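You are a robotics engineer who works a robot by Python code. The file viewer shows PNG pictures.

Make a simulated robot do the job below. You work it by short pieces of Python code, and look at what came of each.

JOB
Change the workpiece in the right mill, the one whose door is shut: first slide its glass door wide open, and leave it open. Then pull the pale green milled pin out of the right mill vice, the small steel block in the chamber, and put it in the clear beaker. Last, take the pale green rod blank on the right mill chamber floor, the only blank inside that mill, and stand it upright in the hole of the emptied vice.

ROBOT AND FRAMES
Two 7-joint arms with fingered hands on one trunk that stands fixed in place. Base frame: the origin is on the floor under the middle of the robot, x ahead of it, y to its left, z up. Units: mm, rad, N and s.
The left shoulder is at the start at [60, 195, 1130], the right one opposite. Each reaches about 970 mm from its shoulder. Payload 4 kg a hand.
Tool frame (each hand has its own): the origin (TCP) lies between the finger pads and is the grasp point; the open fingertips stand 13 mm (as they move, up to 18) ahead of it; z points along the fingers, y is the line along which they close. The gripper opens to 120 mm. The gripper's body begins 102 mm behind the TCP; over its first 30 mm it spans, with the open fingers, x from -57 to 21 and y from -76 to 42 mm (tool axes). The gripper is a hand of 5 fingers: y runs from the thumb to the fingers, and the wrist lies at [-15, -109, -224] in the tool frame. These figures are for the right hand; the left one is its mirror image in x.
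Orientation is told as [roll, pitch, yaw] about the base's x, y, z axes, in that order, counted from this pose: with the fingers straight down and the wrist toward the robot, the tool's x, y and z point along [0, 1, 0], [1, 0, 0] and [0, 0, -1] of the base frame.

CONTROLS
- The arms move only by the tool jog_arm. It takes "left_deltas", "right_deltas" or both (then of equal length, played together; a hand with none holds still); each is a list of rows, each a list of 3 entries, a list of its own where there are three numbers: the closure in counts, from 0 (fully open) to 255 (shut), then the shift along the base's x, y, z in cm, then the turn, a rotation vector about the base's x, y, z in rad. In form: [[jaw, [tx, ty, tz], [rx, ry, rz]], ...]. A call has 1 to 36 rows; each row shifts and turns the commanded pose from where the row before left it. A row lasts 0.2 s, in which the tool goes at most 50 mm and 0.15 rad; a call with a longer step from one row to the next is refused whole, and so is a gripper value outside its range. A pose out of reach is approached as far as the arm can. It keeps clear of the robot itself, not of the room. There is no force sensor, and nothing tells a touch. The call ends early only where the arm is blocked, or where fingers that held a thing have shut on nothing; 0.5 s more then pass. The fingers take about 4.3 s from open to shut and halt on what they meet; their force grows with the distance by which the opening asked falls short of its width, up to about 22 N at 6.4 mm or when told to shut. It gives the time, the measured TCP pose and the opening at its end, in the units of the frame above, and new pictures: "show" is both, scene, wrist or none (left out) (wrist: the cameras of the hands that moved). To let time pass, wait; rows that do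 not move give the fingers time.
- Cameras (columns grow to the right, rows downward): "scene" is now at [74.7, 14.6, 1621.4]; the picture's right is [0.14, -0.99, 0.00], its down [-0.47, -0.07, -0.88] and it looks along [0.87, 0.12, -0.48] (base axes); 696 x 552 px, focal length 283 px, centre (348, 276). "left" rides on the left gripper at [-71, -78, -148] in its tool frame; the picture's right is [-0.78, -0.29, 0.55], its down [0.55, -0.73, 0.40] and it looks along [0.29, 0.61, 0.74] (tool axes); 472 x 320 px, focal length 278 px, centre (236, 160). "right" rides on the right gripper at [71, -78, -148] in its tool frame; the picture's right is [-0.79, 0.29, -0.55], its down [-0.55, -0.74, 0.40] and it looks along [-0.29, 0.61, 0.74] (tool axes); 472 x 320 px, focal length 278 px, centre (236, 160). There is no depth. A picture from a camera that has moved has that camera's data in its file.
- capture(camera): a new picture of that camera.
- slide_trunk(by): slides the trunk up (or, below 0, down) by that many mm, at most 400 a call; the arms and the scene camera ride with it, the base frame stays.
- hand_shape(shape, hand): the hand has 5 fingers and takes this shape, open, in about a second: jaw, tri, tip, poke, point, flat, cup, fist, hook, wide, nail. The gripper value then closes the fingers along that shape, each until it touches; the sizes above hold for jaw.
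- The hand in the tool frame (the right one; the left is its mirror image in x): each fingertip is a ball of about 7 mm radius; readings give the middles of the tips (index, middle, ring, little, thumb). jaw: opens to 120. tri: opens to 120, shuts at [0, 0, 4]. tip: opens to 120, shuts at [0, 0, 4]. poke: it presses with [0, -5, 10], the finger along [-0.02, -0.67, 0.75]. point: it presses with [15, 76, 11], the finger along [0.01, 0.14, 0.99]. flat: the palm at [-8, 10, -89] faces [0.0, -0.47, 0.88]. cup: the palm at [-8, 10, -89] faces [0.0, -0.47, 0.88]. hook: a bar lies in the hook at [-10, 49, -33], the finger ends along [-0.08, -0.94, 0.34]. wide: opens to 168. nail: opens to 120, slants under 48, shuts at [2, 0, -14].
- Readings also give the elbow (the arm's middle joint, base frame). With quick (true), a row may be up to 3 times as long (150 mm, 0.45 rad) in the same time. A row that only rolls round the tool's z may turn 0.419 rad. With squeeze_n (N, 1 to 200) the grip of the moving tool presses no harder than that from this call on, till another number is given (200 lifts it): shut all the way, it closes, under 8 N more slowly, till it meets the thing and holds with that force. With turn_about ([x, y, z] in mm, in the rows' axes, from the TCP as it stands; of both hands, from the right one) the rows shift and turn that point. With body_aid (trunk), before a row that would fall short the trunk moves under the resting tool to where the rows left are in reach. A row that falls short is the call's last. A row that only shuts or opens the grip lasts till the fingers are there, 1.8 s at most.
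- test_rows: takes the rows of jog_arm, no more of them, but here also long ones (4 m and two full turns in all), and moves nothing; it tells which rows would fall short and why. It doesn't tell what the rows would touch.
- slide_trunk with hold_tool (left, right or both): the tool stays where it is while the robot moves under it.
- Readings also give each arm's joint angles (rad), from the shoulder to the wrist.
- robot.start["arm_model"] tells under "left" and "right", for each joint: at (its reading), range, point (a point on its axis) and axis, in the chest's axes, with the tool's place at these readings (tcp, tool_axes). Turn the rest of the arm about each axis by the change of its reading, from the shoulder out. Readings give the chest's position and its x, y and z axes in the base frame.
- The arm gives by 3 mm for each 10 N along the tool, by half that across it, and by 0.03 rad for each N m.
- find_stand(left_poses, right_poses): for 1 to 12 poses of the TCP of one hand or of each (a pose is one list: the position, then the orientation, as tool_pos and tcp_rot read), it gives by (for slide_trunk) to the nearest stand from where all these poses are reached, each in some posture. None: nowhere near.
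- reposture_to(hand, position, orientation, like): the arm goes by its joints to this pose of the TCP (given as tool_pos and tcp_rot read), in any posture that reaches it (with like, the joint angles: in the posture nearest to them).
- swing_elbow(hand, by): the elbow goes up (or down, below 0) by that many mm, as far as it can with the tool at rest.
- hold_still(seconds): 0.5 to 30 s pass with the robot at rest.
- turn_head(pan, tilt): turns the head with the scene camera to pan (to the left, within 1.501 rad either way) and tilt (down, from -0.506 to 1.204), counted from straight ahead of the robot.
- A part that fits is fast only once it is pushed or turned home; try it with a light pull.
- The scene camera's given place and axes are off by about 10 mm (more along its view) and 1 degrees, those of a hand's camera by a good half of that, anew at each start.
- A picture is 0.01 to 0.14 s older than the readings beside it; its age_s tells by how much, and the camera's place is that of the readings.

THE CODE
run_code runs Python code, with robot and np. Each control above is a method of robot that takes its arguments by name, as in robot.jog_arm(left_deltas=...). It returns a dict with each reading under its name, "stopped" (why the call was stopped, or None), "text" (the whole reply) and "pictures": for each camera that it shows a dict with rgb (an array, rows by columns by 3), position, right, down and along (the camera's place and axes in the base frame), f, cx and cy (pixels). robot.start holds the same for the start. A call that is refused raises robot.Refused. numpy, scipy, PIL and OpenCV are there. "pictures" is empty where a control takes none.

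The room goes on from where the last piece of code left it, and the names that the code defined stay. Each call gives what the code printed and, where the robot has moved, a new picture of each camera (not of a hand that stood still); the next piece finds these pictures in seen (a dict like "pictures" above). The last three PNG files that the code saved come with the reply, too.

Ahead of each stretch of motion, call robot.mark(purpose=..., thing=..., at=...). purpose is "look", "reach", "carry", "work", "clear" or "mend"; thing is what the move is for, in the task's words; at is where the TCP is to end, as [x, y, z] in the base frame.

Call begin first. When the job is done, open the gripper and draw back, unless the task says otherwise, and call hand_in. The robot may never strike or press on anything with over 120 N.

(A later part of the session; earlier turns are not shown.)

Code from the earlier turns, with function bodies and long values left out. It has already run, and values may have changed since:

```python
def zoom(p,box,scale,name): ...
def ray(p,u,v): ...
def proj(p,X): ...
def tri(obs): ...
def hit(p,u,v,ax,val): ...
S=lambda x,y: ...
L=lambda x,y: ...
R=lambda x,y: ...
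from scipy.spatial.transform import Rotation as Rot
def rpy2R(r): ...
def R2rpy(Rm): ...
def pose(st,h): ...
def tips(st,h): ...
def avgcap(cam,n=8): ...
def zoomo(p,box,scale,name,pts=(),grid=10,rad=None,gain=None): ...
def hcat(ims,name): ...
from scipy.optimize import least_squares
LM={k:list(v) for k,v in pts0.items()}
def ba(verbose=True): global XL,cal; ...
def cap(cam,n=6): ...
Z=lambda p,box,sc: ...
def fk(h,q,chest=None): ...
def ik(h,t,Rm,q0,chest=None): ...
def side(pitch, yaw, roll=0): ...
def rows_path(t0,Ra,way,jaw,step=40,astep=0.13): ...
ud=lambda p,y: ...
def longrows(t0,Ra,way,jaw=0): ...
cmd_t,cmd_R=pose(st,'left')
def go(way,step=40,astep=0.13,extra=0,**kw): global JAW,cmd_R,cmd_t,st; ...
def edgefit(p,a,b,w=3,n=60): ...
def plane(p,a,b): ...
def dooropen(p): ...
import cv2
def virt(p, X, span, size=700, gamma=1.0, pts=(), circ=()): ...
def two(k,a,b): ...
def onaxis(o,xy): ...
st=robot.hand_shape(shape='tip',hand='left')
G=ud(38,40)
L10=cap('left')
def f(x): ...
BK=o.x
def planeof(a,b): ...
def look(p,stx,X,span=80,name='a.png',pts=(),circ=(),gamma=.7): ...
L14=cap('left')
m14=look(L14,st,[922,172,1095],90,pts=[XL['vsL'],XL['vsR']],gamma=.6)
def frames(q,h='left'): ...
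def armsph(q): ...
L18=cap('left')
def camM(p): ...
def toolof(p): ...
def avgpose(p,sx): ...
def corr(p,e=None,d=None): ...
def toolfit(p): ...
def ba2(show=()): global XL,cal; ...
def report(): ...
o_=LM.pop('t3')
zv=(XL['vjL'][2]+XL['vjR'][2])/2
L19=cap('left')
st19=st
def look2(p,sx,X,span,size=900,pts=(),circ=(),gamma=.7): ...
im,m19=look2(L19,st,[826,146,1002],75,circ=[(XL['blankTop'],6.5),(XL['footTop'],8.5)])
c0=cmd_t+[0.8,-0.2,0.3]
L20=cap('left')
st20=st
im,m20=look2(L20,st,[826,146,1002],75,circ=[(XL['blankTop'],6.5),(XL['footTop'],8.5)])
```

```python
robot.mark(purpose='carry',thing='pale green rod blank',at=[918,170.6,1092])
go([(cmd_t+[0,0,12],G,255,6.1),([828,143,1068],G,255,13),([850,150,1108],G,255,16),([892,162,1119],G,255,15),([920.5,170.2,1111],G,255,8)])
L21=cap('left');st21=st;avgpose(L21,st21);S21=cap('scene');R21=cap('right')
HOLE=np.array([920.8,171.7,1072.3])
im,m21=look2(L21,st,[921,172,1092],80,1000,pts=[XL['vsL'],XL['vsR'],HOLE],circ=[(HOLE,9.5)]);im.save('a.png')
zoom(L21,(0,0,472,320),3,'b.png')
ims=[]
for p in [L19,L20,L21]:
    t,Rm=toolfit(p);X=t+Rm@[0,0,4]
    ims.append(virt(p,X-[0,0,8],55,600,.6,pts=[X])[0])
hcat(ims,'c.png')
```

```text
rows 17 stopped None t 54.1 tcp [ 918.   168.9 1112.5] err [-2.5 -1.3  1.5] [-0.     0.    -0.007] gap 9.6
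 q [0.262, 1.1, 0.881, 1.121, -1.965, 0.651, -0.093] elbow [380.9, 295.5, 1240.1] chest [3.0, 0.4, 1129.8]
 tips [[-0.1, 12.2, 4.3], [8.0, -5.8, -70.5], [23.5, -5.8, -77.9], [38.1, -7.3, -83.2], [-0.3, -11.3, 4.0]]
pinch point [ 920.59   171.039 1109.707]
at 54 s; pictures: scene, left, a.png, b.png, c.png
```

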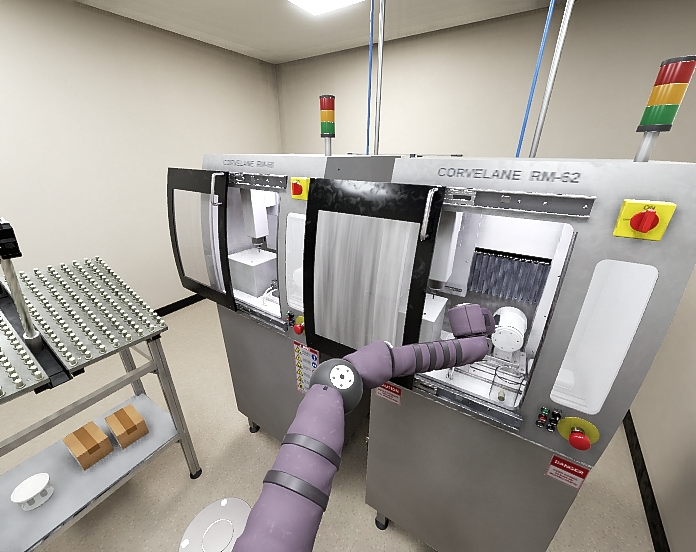

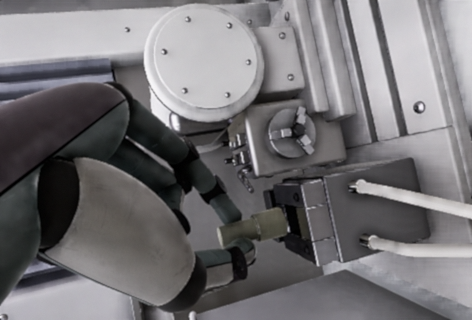

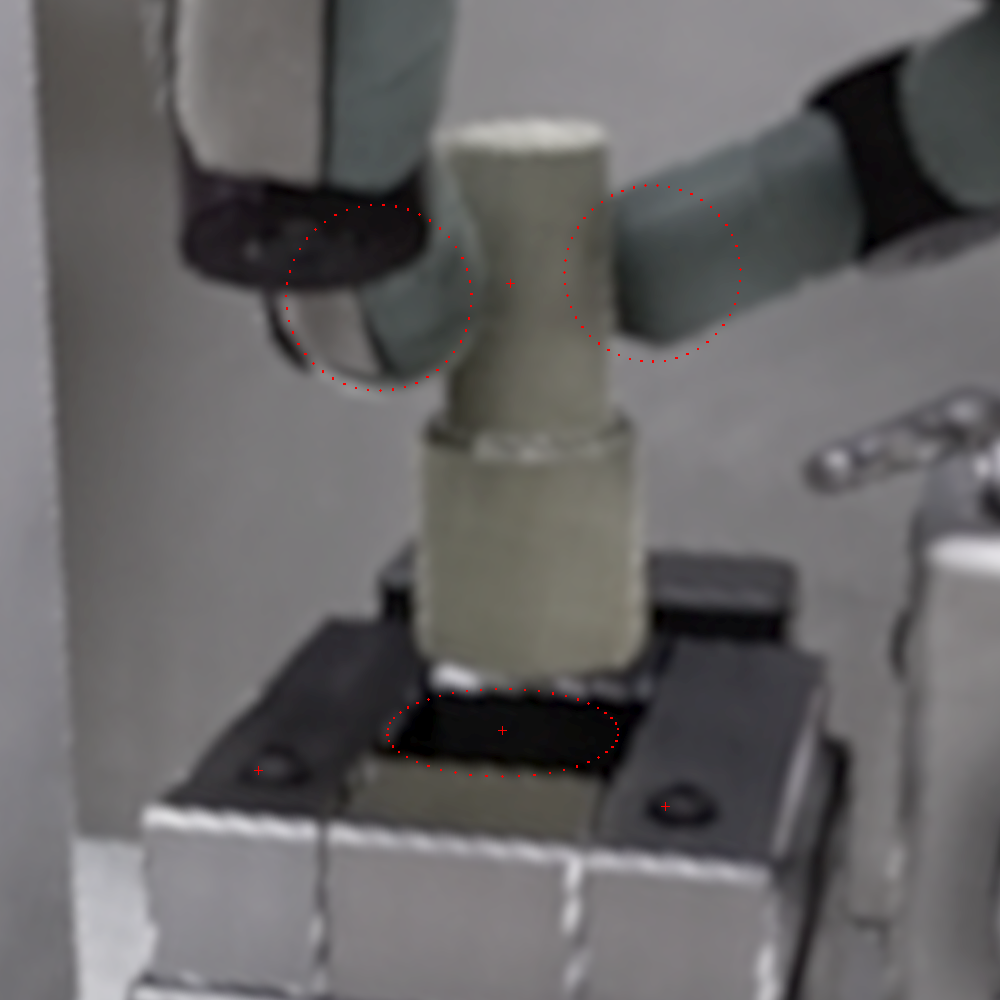

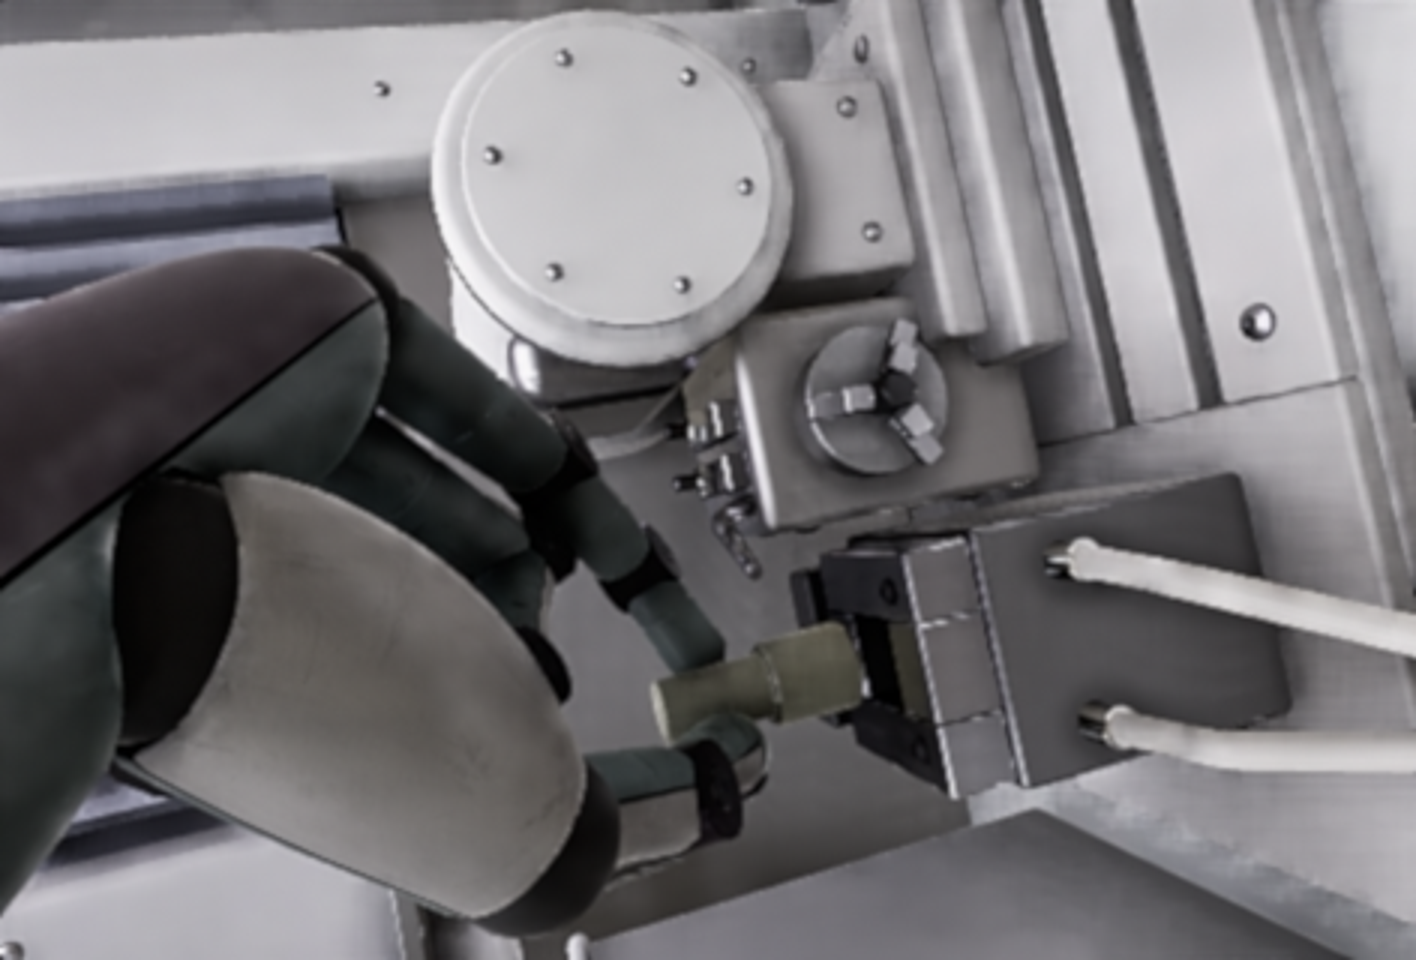

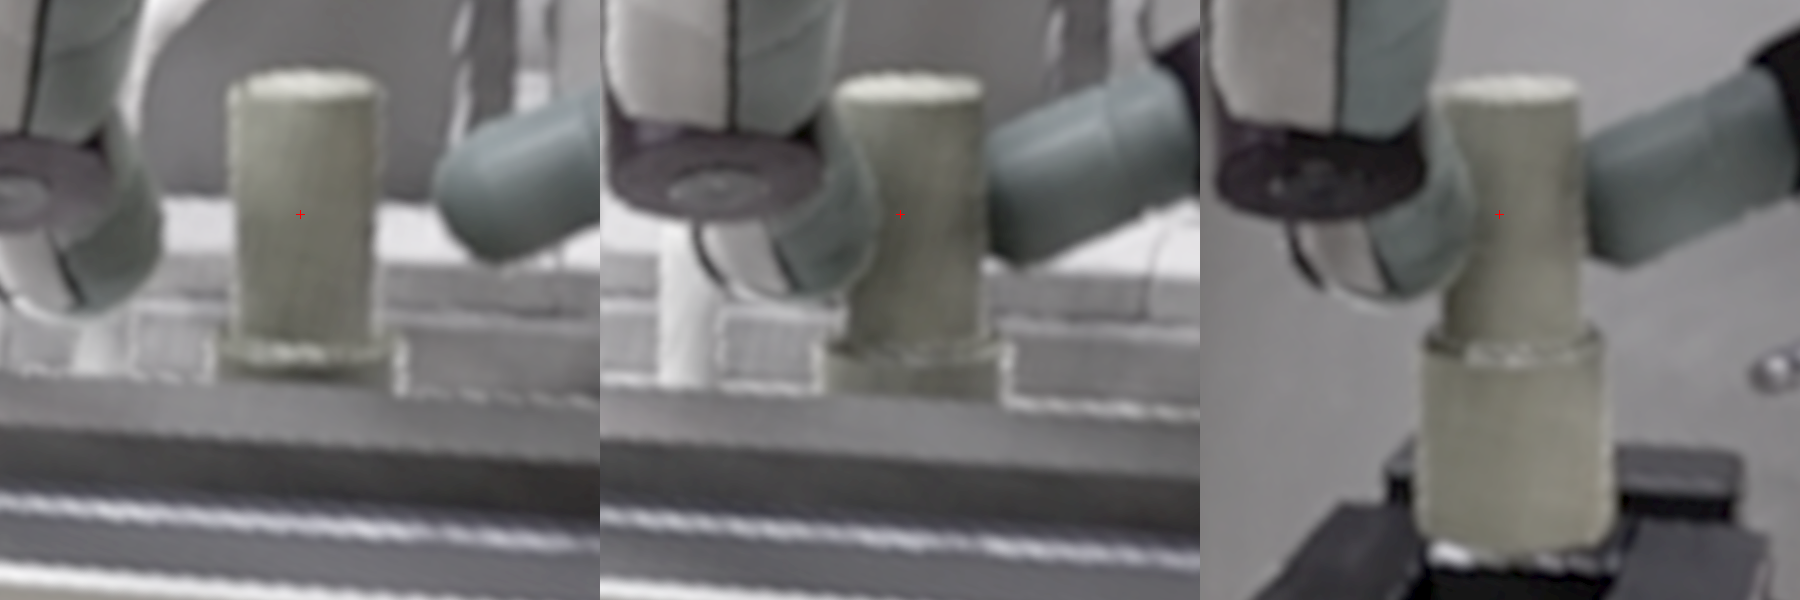

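```python
l=Z(L21,(0,0),3)
for k,xy in {'r1':(554,272),'r2':(492,155),'r3':(564,58),'r4':(688,75),'r5':(745,187),'r6':(682,285),'s1':(872,231),'s2':(846,106),'tscrew':(1258,322),'viceBR':(1237,473),'w2':(381,89),'s3':(861,48),'w4':(749,65)}.items(): LM[k].append(l(*xy))
LM['vsL'].append(m21(275,766));LM['vsR'].append(m21(682,803));LM['vjL'].append(m21(323,829));LM['vjR'].append(m21(577,856))
l=Z(L19,(0,0),3);LM['blankTop'].append(m19(450,270));LM['tscrew'].append(l(683,533))
LM['s8']=[l(870,78),Z(L18,(0,0),3)(1095,256)];LM['s9']=[l(943,419),Z(L18,(0,0),3)(1151,514)]
ba2(['collar','pinTop','vsL','vsR','blankTop'])
t19,R19=toolfit(L19);print('blank in tool before closing (base axes)',XL['blankTop']-t19)
t,Rm=toolfit(L21);pp=t+Rm@[0,-.3,4];print('tool',t,'pinch',pp)
for n,xy in {'top':(523,135),'footTop':(528,433),'bottom':(531,647)}.items(): print(n,onaxis(m21(*xy),pp))
zv=(XL['vjL'][2]+XL['vjR'][2])/2
for n,xy in {'FL':(370,750),'FR':(610,773),'BL':(432,668),'BR':(650,684),'vFL':(143,812),'vFR':(772,872),'vBL':(330,620),'vBR':(825,660)}.items(): print(n,hit(corr(L21),*m21(*xy)[1:],2,zv))
```

```text
left [ 2.7 -1.9  7.5] [ 0.7   0.3  -0.44] [0.5 0.5 0.5] cost 71.43981152073037 600
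collar [ 920.7  171.4 1076.7] [1.3 0.5 0.7] [[-0.2, -0.2], [0.1, 0.0], [0.2, -0.1], [-0.0, 0.1], [-0.0, 0.0], [0.1, 0.1]]
pinTop [ 920.9  171.5 1096.4] [1.3 0.5 0.6] [[0.2, 0.1], [-0.2, -0.0], [-0.0, -0.0]]
blankTop [ 827.2  146.4 1016.8] [0.7 0.4 0.6] [[0.0, 0.1], [-0.1, -0.0], [0.0, 0.2], [0.0, -0.1], [-0.1, -0.2]]
vsL [ 904.4  186.4 1074. ] [1.3 0.6 0.7] [[0.1, 0.0], [-0.2, 0.0], [-0.1, 0.0], [-0.1, -0.1], [0.2, 0.1]]
vsR [ 907.7  155.1 1073.3] [1.4 0.5 0.7] [[0.1, 0.0], [-0.1, 0.0], [-0.1, -0.2], [-0.0, 0.0], [0.2, 0.2]]
blank in tool before closing (base axes) [3.755 1.775 9.14 ]
tool [ 917.843  169.541 1112.146] pinch [ 920.079  171.782 1109.682]
top [ 920.318  170.884 1121.116]
footTop [ 920.433  170.441 1097.713]
bottom [ 920.507  170.147 1079.782]
FL [ 913.496  181.671 1072.316]
FR [ 914.094  162.014 1072.316]
BL [ 932.767  182.4   1072.316]
BR [ 934.046  163.015 1072.316]
vFL [ 897.44   194.288 1072.316]
vFR [ 899.837  146.968 1072.316]
vBL [ 942.446  195.397 1072.316]
vBR [ 944.077  149.2   1072.316]
at 54 s; pictures: none, as the robot has not moved
```

```python
c0=cmd_t+[-0.4,1.1,0]
go([(c0+[0,0,-3],G,255,2),(c0+[0,0,-12.5],G,255,2.5)])
L22=cap('left');st22=st;avgpose(L22,st22)
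ims=[]
for p in [L21,L22]:
    t,Rm=toolfit(p);X=t+Rm@[0,0,4]
    ims.append(virt(p,X-[0,0,14],70,800,.6,pts=[X])[0])
hcat(ims,'a.png')
```

```text
rows 6 stopped None t 55.7 tcp [ 918.   168.9 1104. ] err [-2.1 -2.4  5.5] [ 0.001 -0.005 -0.004] gap 9.9
 q [0.271, 1.107, 0.871, 1.133, -1.998, 0.637, -0.059] elbow [381.4, 295.3, 1237.9] chest [2.5, 0.2, 1129.9]
 tips [[-0.7, 13.0, 5.4], [8.0, -5.8, -70.5], [23.5, -5.8, -77.9], [38.1, -7.3, -83.2], [1.6, -10.8, 2.9]]
at 56 s; pictures: scene, left, a.png
```

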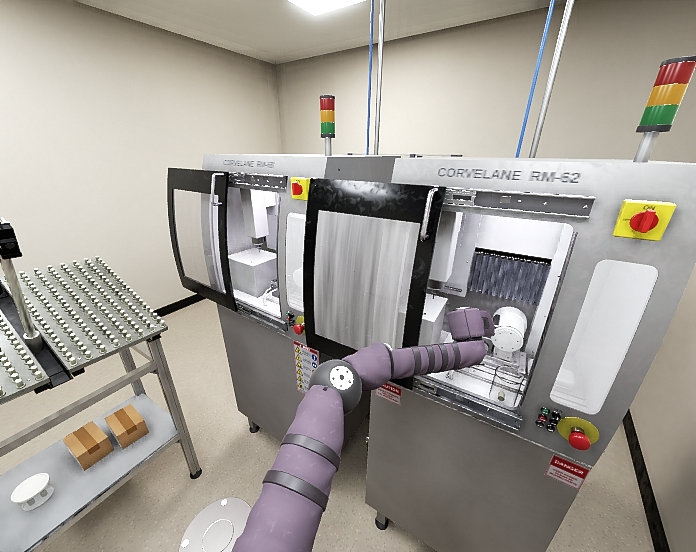

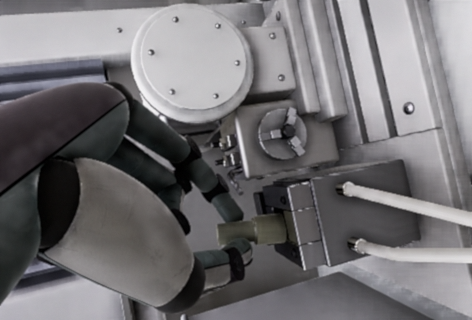

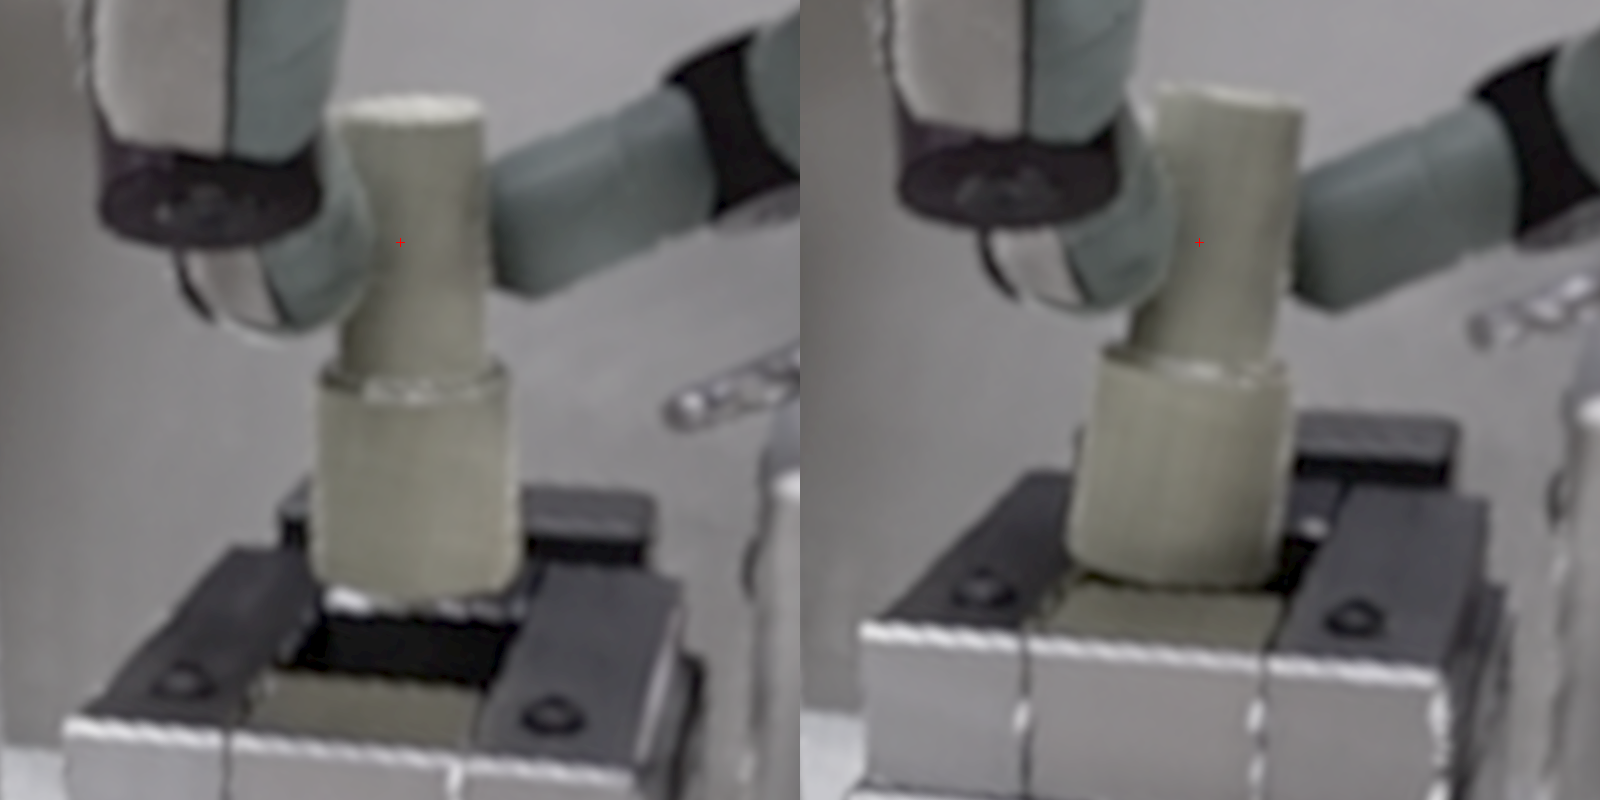

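```python
def locate(p,ref):
    # refine p's pose by tracking landmarks from a nearby fitted picture
    g0=cv2.cvtColor(ref['rgb'],cv2.COLOR_RGB2GRAY);g1=cv2.cvtColor(p['rgb'],cv2.COLOR_RGB2GRAY)
    up=lambda g:cv2.resize(g,None,fx=4,fy=4,interpolation=cv2.INTER_CUBIC).astype(np.float32)
    G0,G1=up(g0),up(g1);obs=[]
    for k in ['r1','r2','r3','r4','r5','r6','s1','s2','s3','tscrew','w2','vsL','vsR','vjL','vjR','viceBR']:
        a=proj(corr(ref),XL[k])*4;b=proj(corr(p),XL[k])*4
        T=cv2.getRectSubPix(G0,(41,41),tuple(a-.5));W=cv2.getRectSubPix(G1,(81,81),tuple(b-.5))
        cc=cv2.matchTemplate(W,T,cv2.TM_CCOEFF_NORMED);_,mx,_,ml=cv2.minMaxLoc(cc)
        if mx>.8: obs.append((XL[k],(b+np.array(ml)-20)/4))
    f=lambda d:np.r_[d/[.7,.7,.7,.0012,.0012,.0012],np.concatenate([(proj(corr(p,None,d),X)-uv)/.3 for X,uv in obs])]
    o=least_squares(f,np.zeros(6),loss='soft_l1',x_scale=[1,1,1,.002,.002,.002]);p['d']=o.x
    t,Rm=toolfit(p);print(len(obs),'cost',round(o.cost,1),'tool',t.round(2),'minus cmd',(t-cmd_t).round(2))
locate(L22,L21)
t,Rm=toolfit(L22);pp=t+Rm@[0,-.3,4]
im,m22=virt(L22,[921,171.5,1085],62,1100,.6,pts=[XL['vsL'],XL['vsR'],[921,171.5,1072.8]]+[np.array([921,171.5,1072.8])+Rot.from_euler('z',.048).apply([a,b,0]) for a in(-9.7,9.7) for b in(-9.7,9.7)]);im.save('a.png')
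im,_=virt(L21,[921,171.5,1085],62,1100,.6,pts=[XL['vsL'],XL['vsR'],[921,171.5,1072.8]]+[np.array([921,171.5,1072.8])+Rot.from_euler('z',.048).apply([a,b,0]) for a in(-9.7,9.7) for b in(-9.7,9.7)]);im.save('b.png')
```

```text
16 cost 9.9 tool [ 918.24  169.7  1103.5 ] minus cmd [-1.86 -1.6   5.  ]
at 56 s; pictures: a.png, b.png
```

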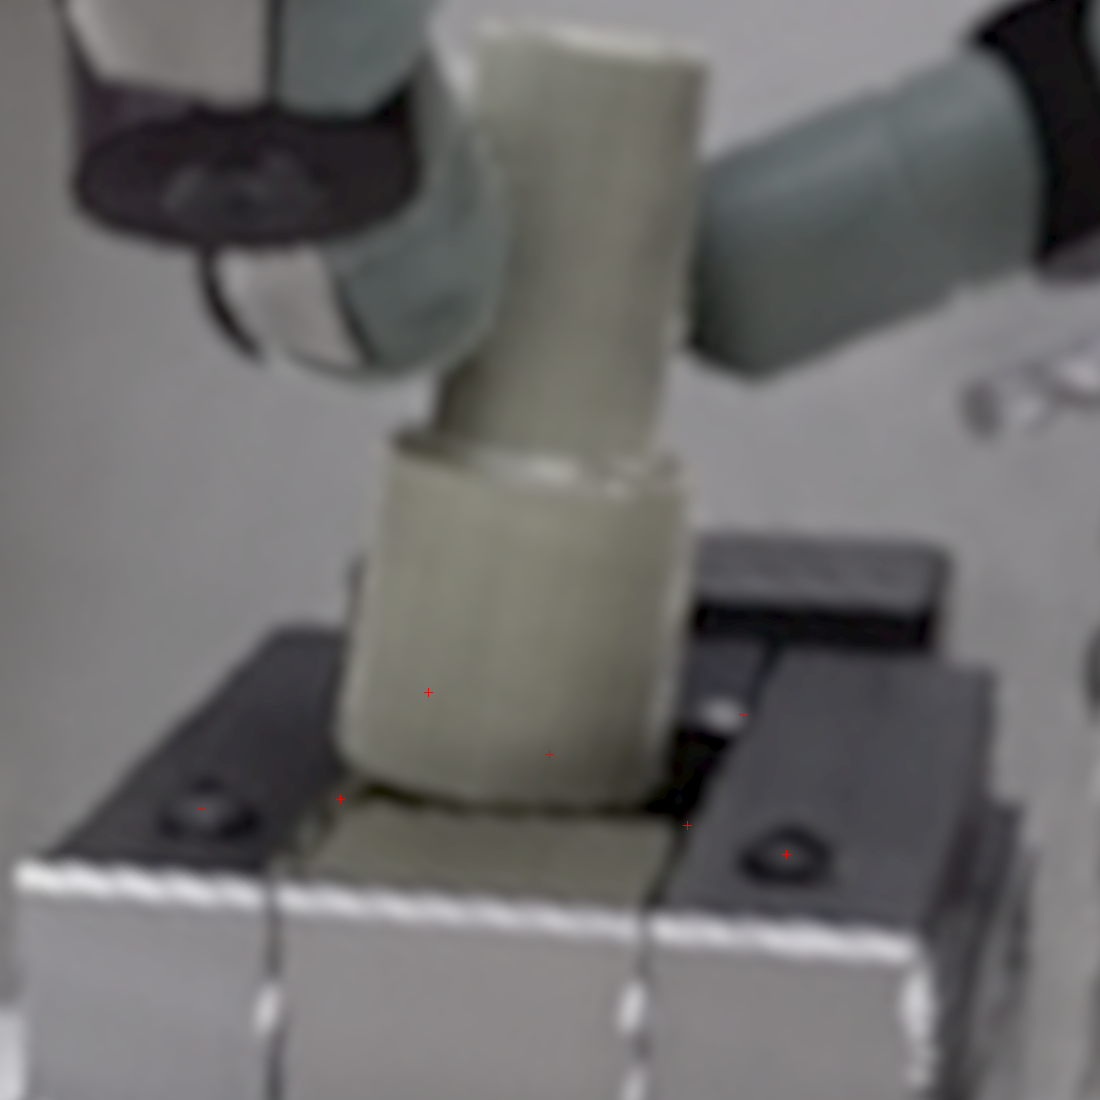

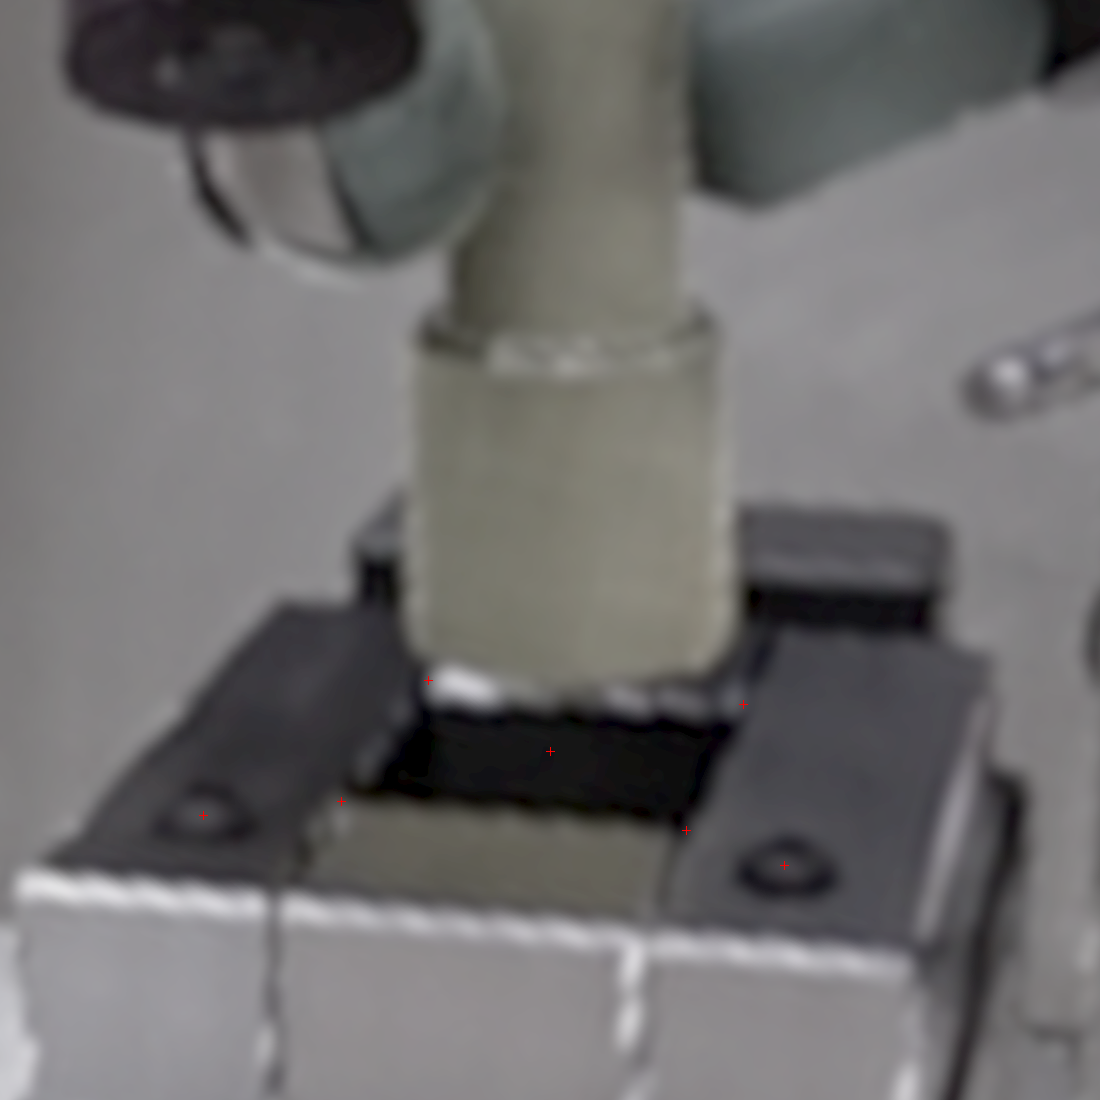

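```python
robot.mark(purpose='mend',thing='pale green rod blank',at=[920.5,167.6,1101])
CEN=cmd_t.copy()
go([(CEN+[3,-3,1.2],G,255,1.5)])
L23=cap('left');st23=st;avgpose(L23,st23);locate(L23,L22)
HP=[XL['vsL'],XL['vsR'],[921,171.5,1072.8]]+[np.array([921,171.5,1072.8])+Rot.from_euler('z',.048).apply([a,b,0]) for a in(-9.7,9.7) for b in(-9.7,9.7)]
im,m23=virt(L23,[921,171.5,1085],62,1100,.6,pts=HP);im.save('a.png')
```

```text
rows 3 stopped None t 56.7 tcp [ 920.5  168.8 1103.5] err [-2.6  0.5  3.8] [ 0.001 -0.003 -0.004] gap 10.8
 q [0.257, 1.114, 0.867, 1.11, -1.983, 0.639, -0.077] elbow [386.9, 291.8, 1239.4] chest [2.6, 0.3, 1129.7]
 tips [[-0.7, 13.0, 5.4], [8.0, -5.8, -70.5], [23.5, -5.8, -77.9], [38.1, -7.3, -83.2], [1.2, -10.9, 3.1]]
16 cost 20.8 tool [ 920.33  168.27 1103.38] minus cmd [-2.77 -0.03  3.68]
at 57 s; pictures: scene, a.png
```

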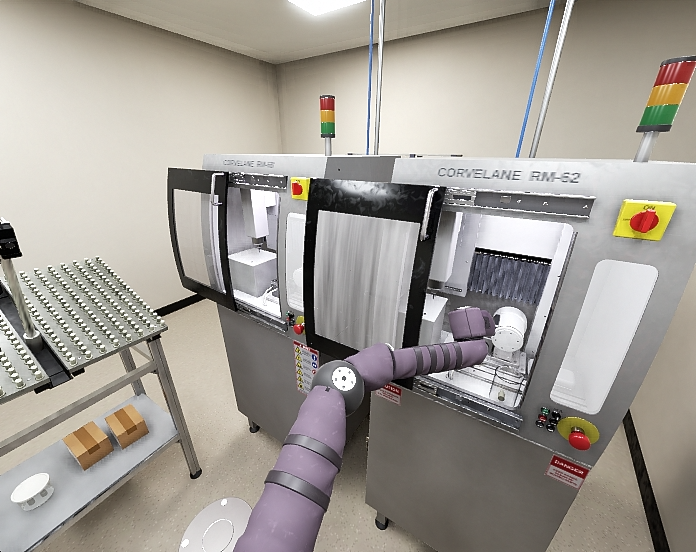

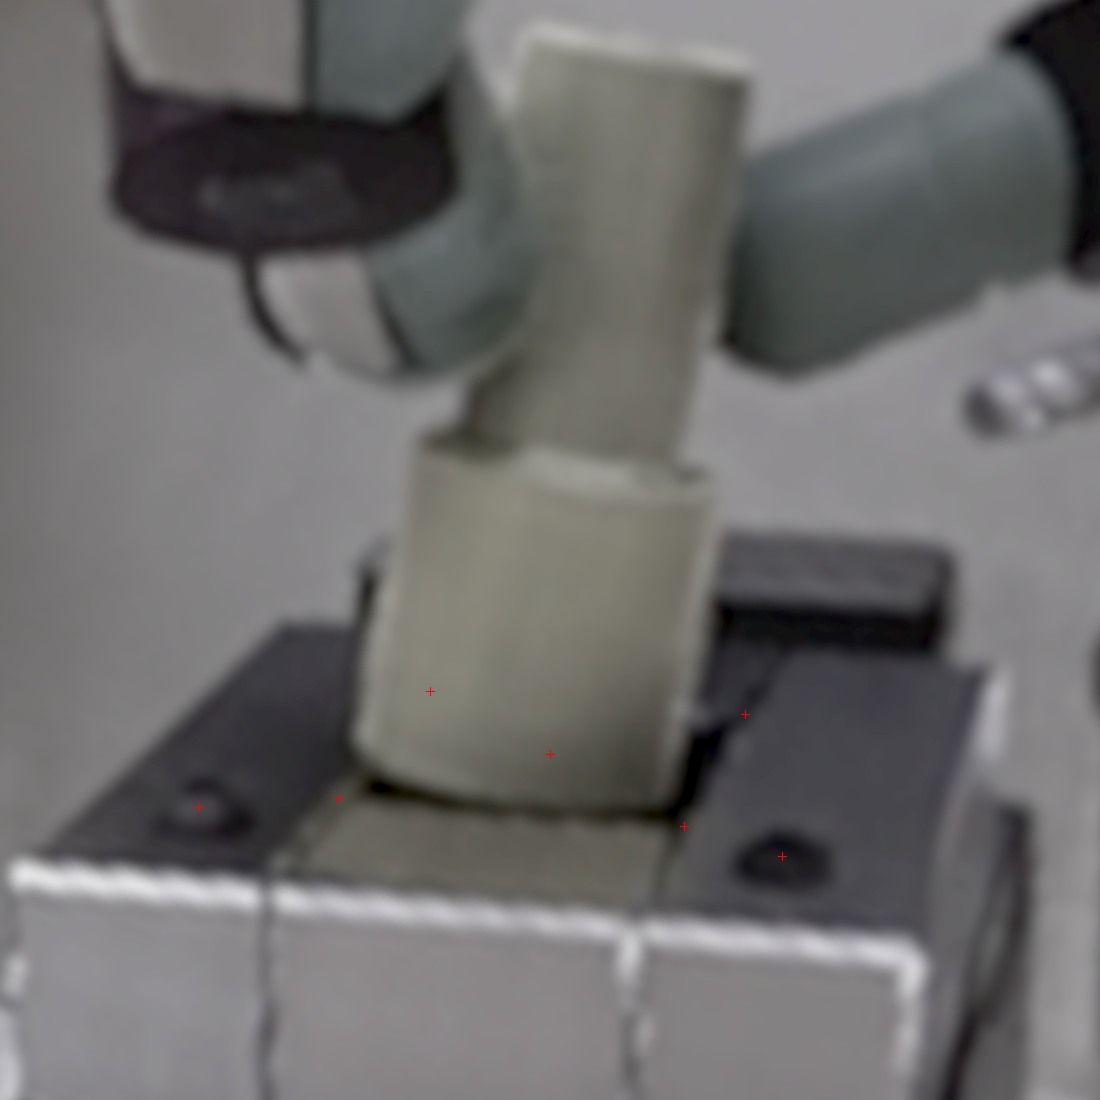

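```python
go([(cmd_t+[0,-2.0,1.3],G,255,1.2)])
L24=cap('left');st24=st;avgpose(L24,st24);locate(L24,L22)
im,m24=virt(L24,[921,171.5,1085],62,1100,.6,pts=HP);im.save('a.png')
```

```text
rows 2 stopped None t 58.0 tcp [ 919.   165.  1103.1] err [-4.1 -1.3  2.1] [ 0.002 -0.002 -0.003] gap 11.1
 q [0.25, 1.115, 0.866, 1.108, -1.981, 0.642, -0.075] elbow [382.6, 290.1, 1234.3] chest [2.8, 0.5, 1129.8]
 tips [[-0.7, 13.0, 5.4], [8.0, -5.8, -70.5], [23.5, -5.8, -77.9], [38.1, -7.3, -83.2], [0.5, -10.8, 3.1]]
15 cost 22.1 tool [ 920.58  165.27 1103.5 ] minus cmd [-2.52 -1.03  2.5 ]
at 58 s; pictures: scene, left, a.png
```

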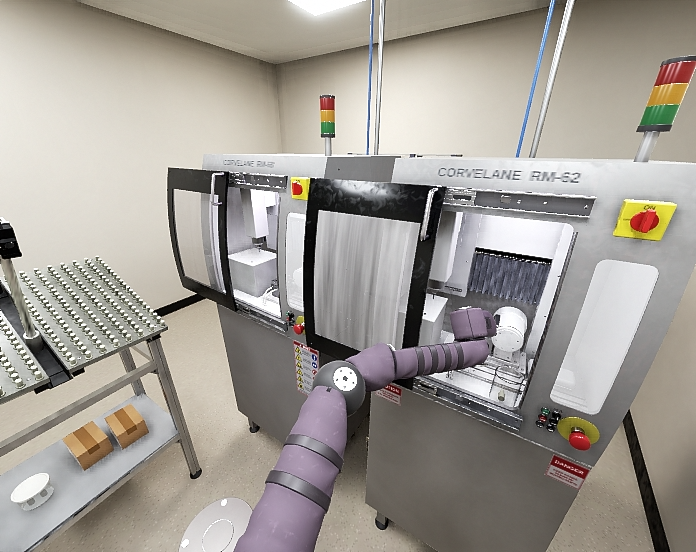

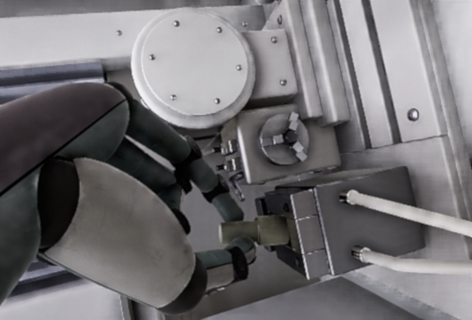

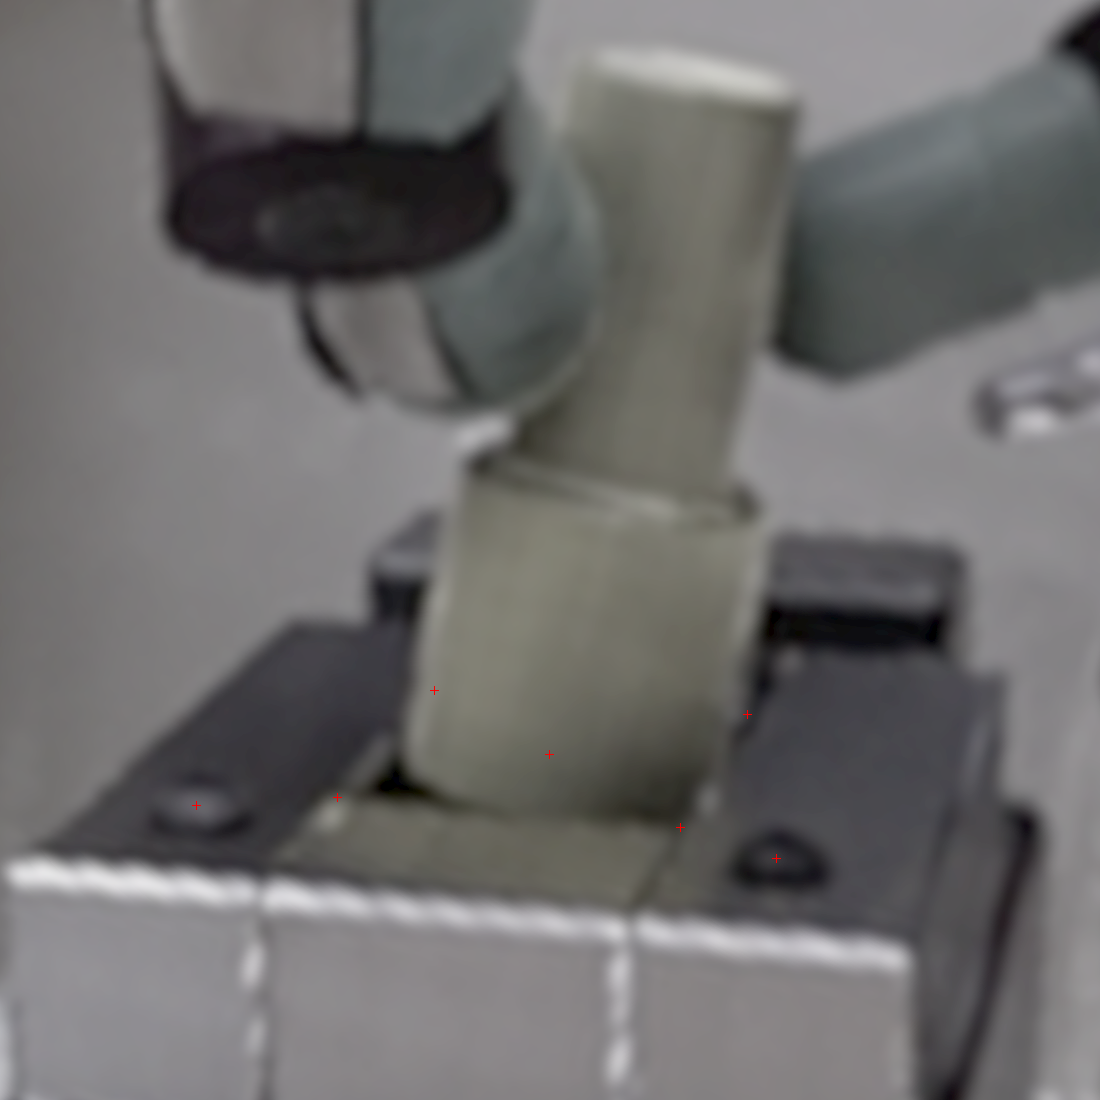

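```python
robot.mark(purpose='carry',thing='pale green rod blank',at=[919.6,170,1091.5])
c0=cmd_t.copy()
go([(c0+[-0.2,0.8,-3],G,255,1.6),(c0+[-0.6,2.6,-6.5],G,255,2)])
L25=cap('left');st25=st;avgpose(L25,st25);locate(L25,L22)
im,m25=virt(L25,[921,171.5,1085],62,1100,.6,pts=HP);im.save('a.png')
```

```text
rows 4 stopped None t 60.0 tcp [ 919.4  167.8 1095.4] err [-3.1 -1.1  0.9] [ 0.002 -0.002 -0.003] gap 9.4
 q [0.276, 1.131, 0.89, 1.126, -2.021, 0.648, -0.061] elbow [382.4, 296.8, 1228.6] chest [2.5, 0.5, 1129.1]
 tips [[0.1, 11.6, 3.9], [8.0, -5.8, -70.5], [23.5, -5.8, -77.9], [38.1, -7.3, -83.2], [-1.3, -12.3, 4.3]]
16 cost 6.5 tool [ 919.36  167.62 1096.38] minus cmd [-3.14 -1.28  1.88]
at 60 s; pictures: scene, left, a.png
```

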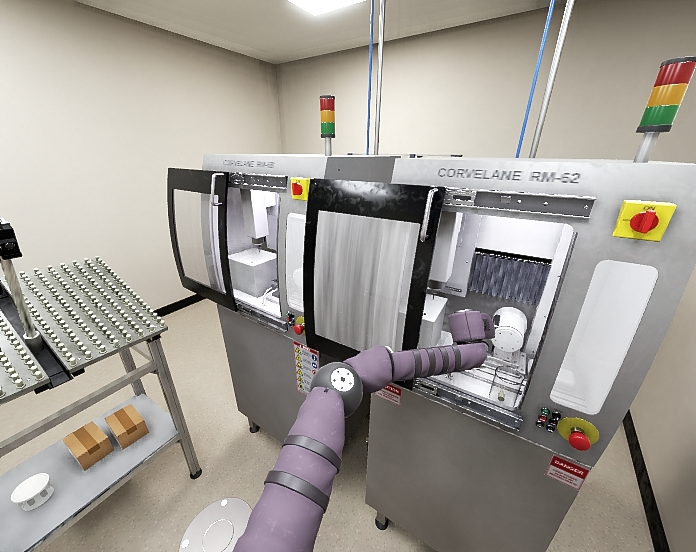

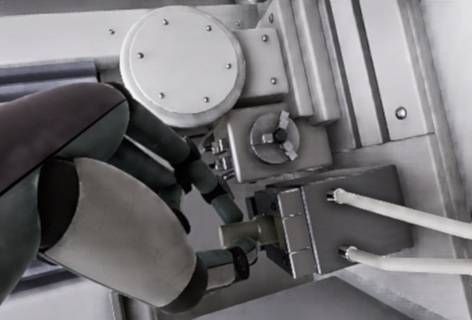

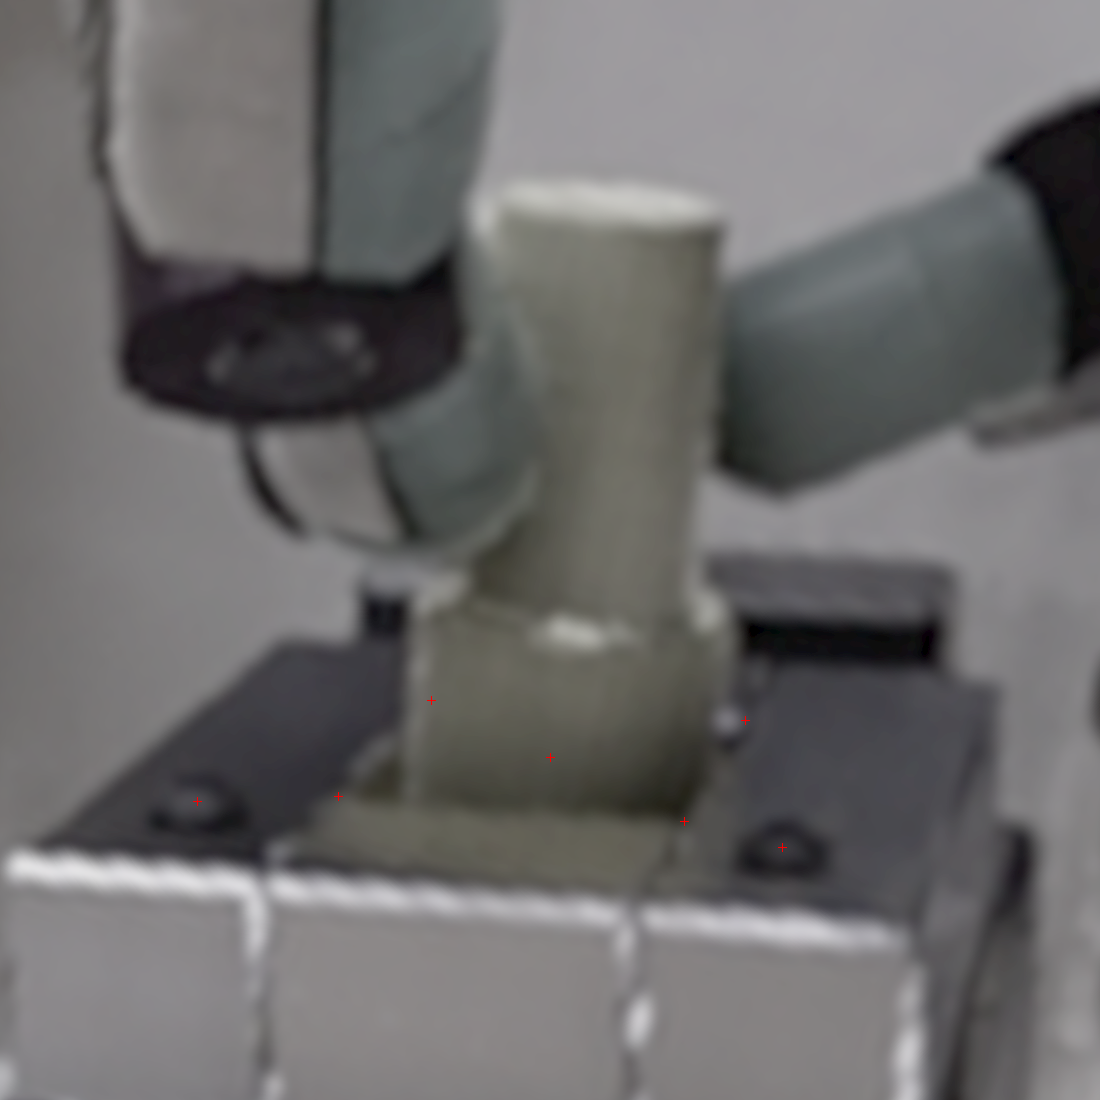

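```python
c0=cmd_t.copy()
go([(c0+[0,2.2,-3.3],G,255,2),(c0+[0,2.2,-6.8],G,255,2)])
L26=cap('left');st26=st;avgpose(L26,st26);locate(L26,L25)
im,m26=virt(L26,[921,171.5,1085],62,900,.6,pts=HP+[[921,171.5,1100],[921,171.5,1076.7]])
im2,_=virt(L10,[921,171.5,1085],62,900,.6,pts=HP+[[921,171.5,1100],[921,171.5,1076.7]]);hcat([im,im2],'a.png')
```

```text
rows 4 stopped None t 61.0 tcp [ 918.1  170.5 1091.6] err [-4.4 -0.6  3.9] [ 0.003 -0.005 -0.004] gap 9.0
 q [0.283, 1.133, 0.885, 1.133, -2.037, 0.639, -0.047] elbow [384.4, 298.9, 1230.0] chest [2.2, 0.3, 1129.1]
 tips [[-0.2, 12.3, 5.3], [8.0, -5.8, -70.5], [23.5, -5.8, -77.9], [38.1, -7.3, -83.2], [-1.3, -12.3, 4.3]]
16 cost 30.3 tool [ 919.1   169.81 1091.93] minus cmd [-3.4  -1.29  4.23]
at 61 s; pictures: scene, left, a.png
```

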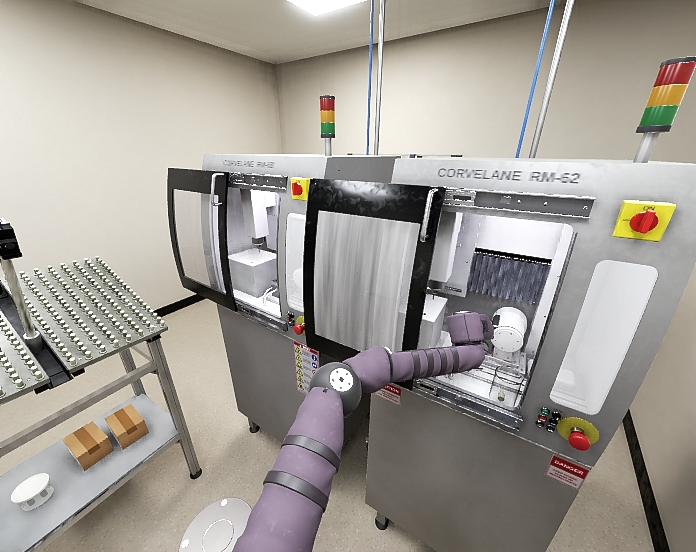

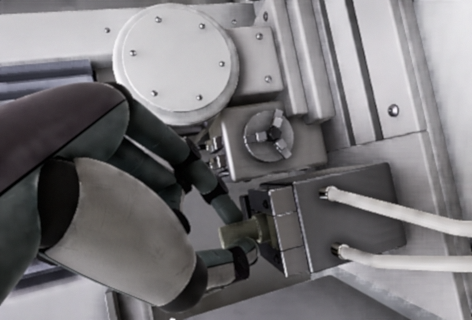

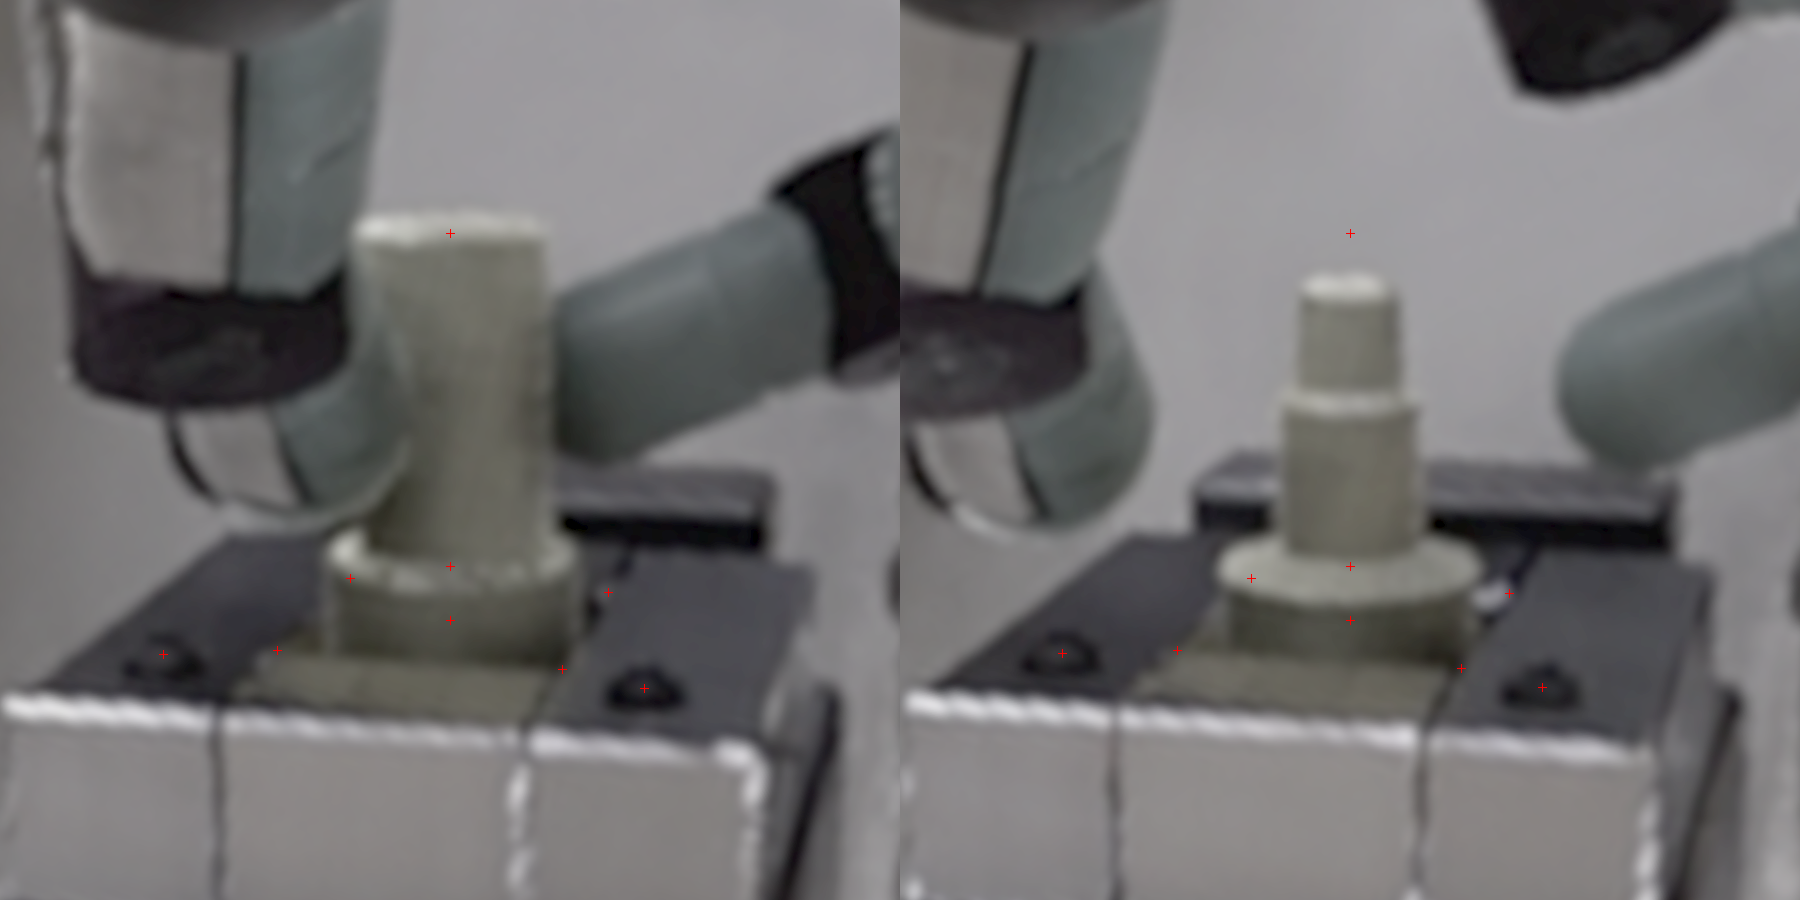

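```python
robot.mark(purpose='clear',thing='pale green rod blank',at=[620,150,1270])
c0=cmd_t+[0,0,1.8]
go([(c0,G,185),(c0,G,185)])
assert st['left_finger_gap']>25
go([([899,151,1122],G,185,12),([850,146,1160],G,170,32),([700,148,1240],G,120,43),([620,150,1270],G,0,29)],extra=1)
L27=cap('left');st27=st;avgpose(L27,st27);S27=cap('scene');R27=cap('right')
print('door',dooropen(S27))
hcat([virt(L27,[890,100,1050],320,900,.8,pts=[[921,171.5,1100]],circ=[(BK[:3],BK[3])])[0],virt(R27,[860,130,1080],450,900)[0]],'a.png')
```

```text
rows 2 stopped None t 62.0 tcp [ 920.8  170.6 1091.5] err [-1.7 -0.5  2. ] [-0.001 -0.002 -0.004] gap 30.8
 q [0.283, 1.133, 0.885, 1.131, -2.03, 0.637, -0.052] elbow [380.7, 300.8, 1229.4] chest [2.7, 0.4, 1129.0]
 tips [[0.2, 23.2, 4.1], [8.6, -6.5, -63.3], [24.3, -7.6, -72.3], [37.2, -9.2, -78.8], [0.1, -24.1, 3.7]]
rows 14 stopped None t 65.4 tcp [ 617.8  149.2 1271.9] err [-2.2 -0.8  1.9] [-0.001 -0.002 -0.004] gap 112.4
 q [1.037, 0.227, 1.599, 2.122, -1.66, 0.714, 0.29] elbow [131.4, 355.1, 1434.6] chest [0.9, -0.1, 1129.2]
 tips [[0.2, 67.5, 4.9], [9.8, -7.2, -56.2], [24.4, -9.9, -66.3], [37.9, -11.0, -73.1], [-0.2, -67.0, 0.5]]
door 294.25
at 66 s; pictures: scene, left, a.png
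```

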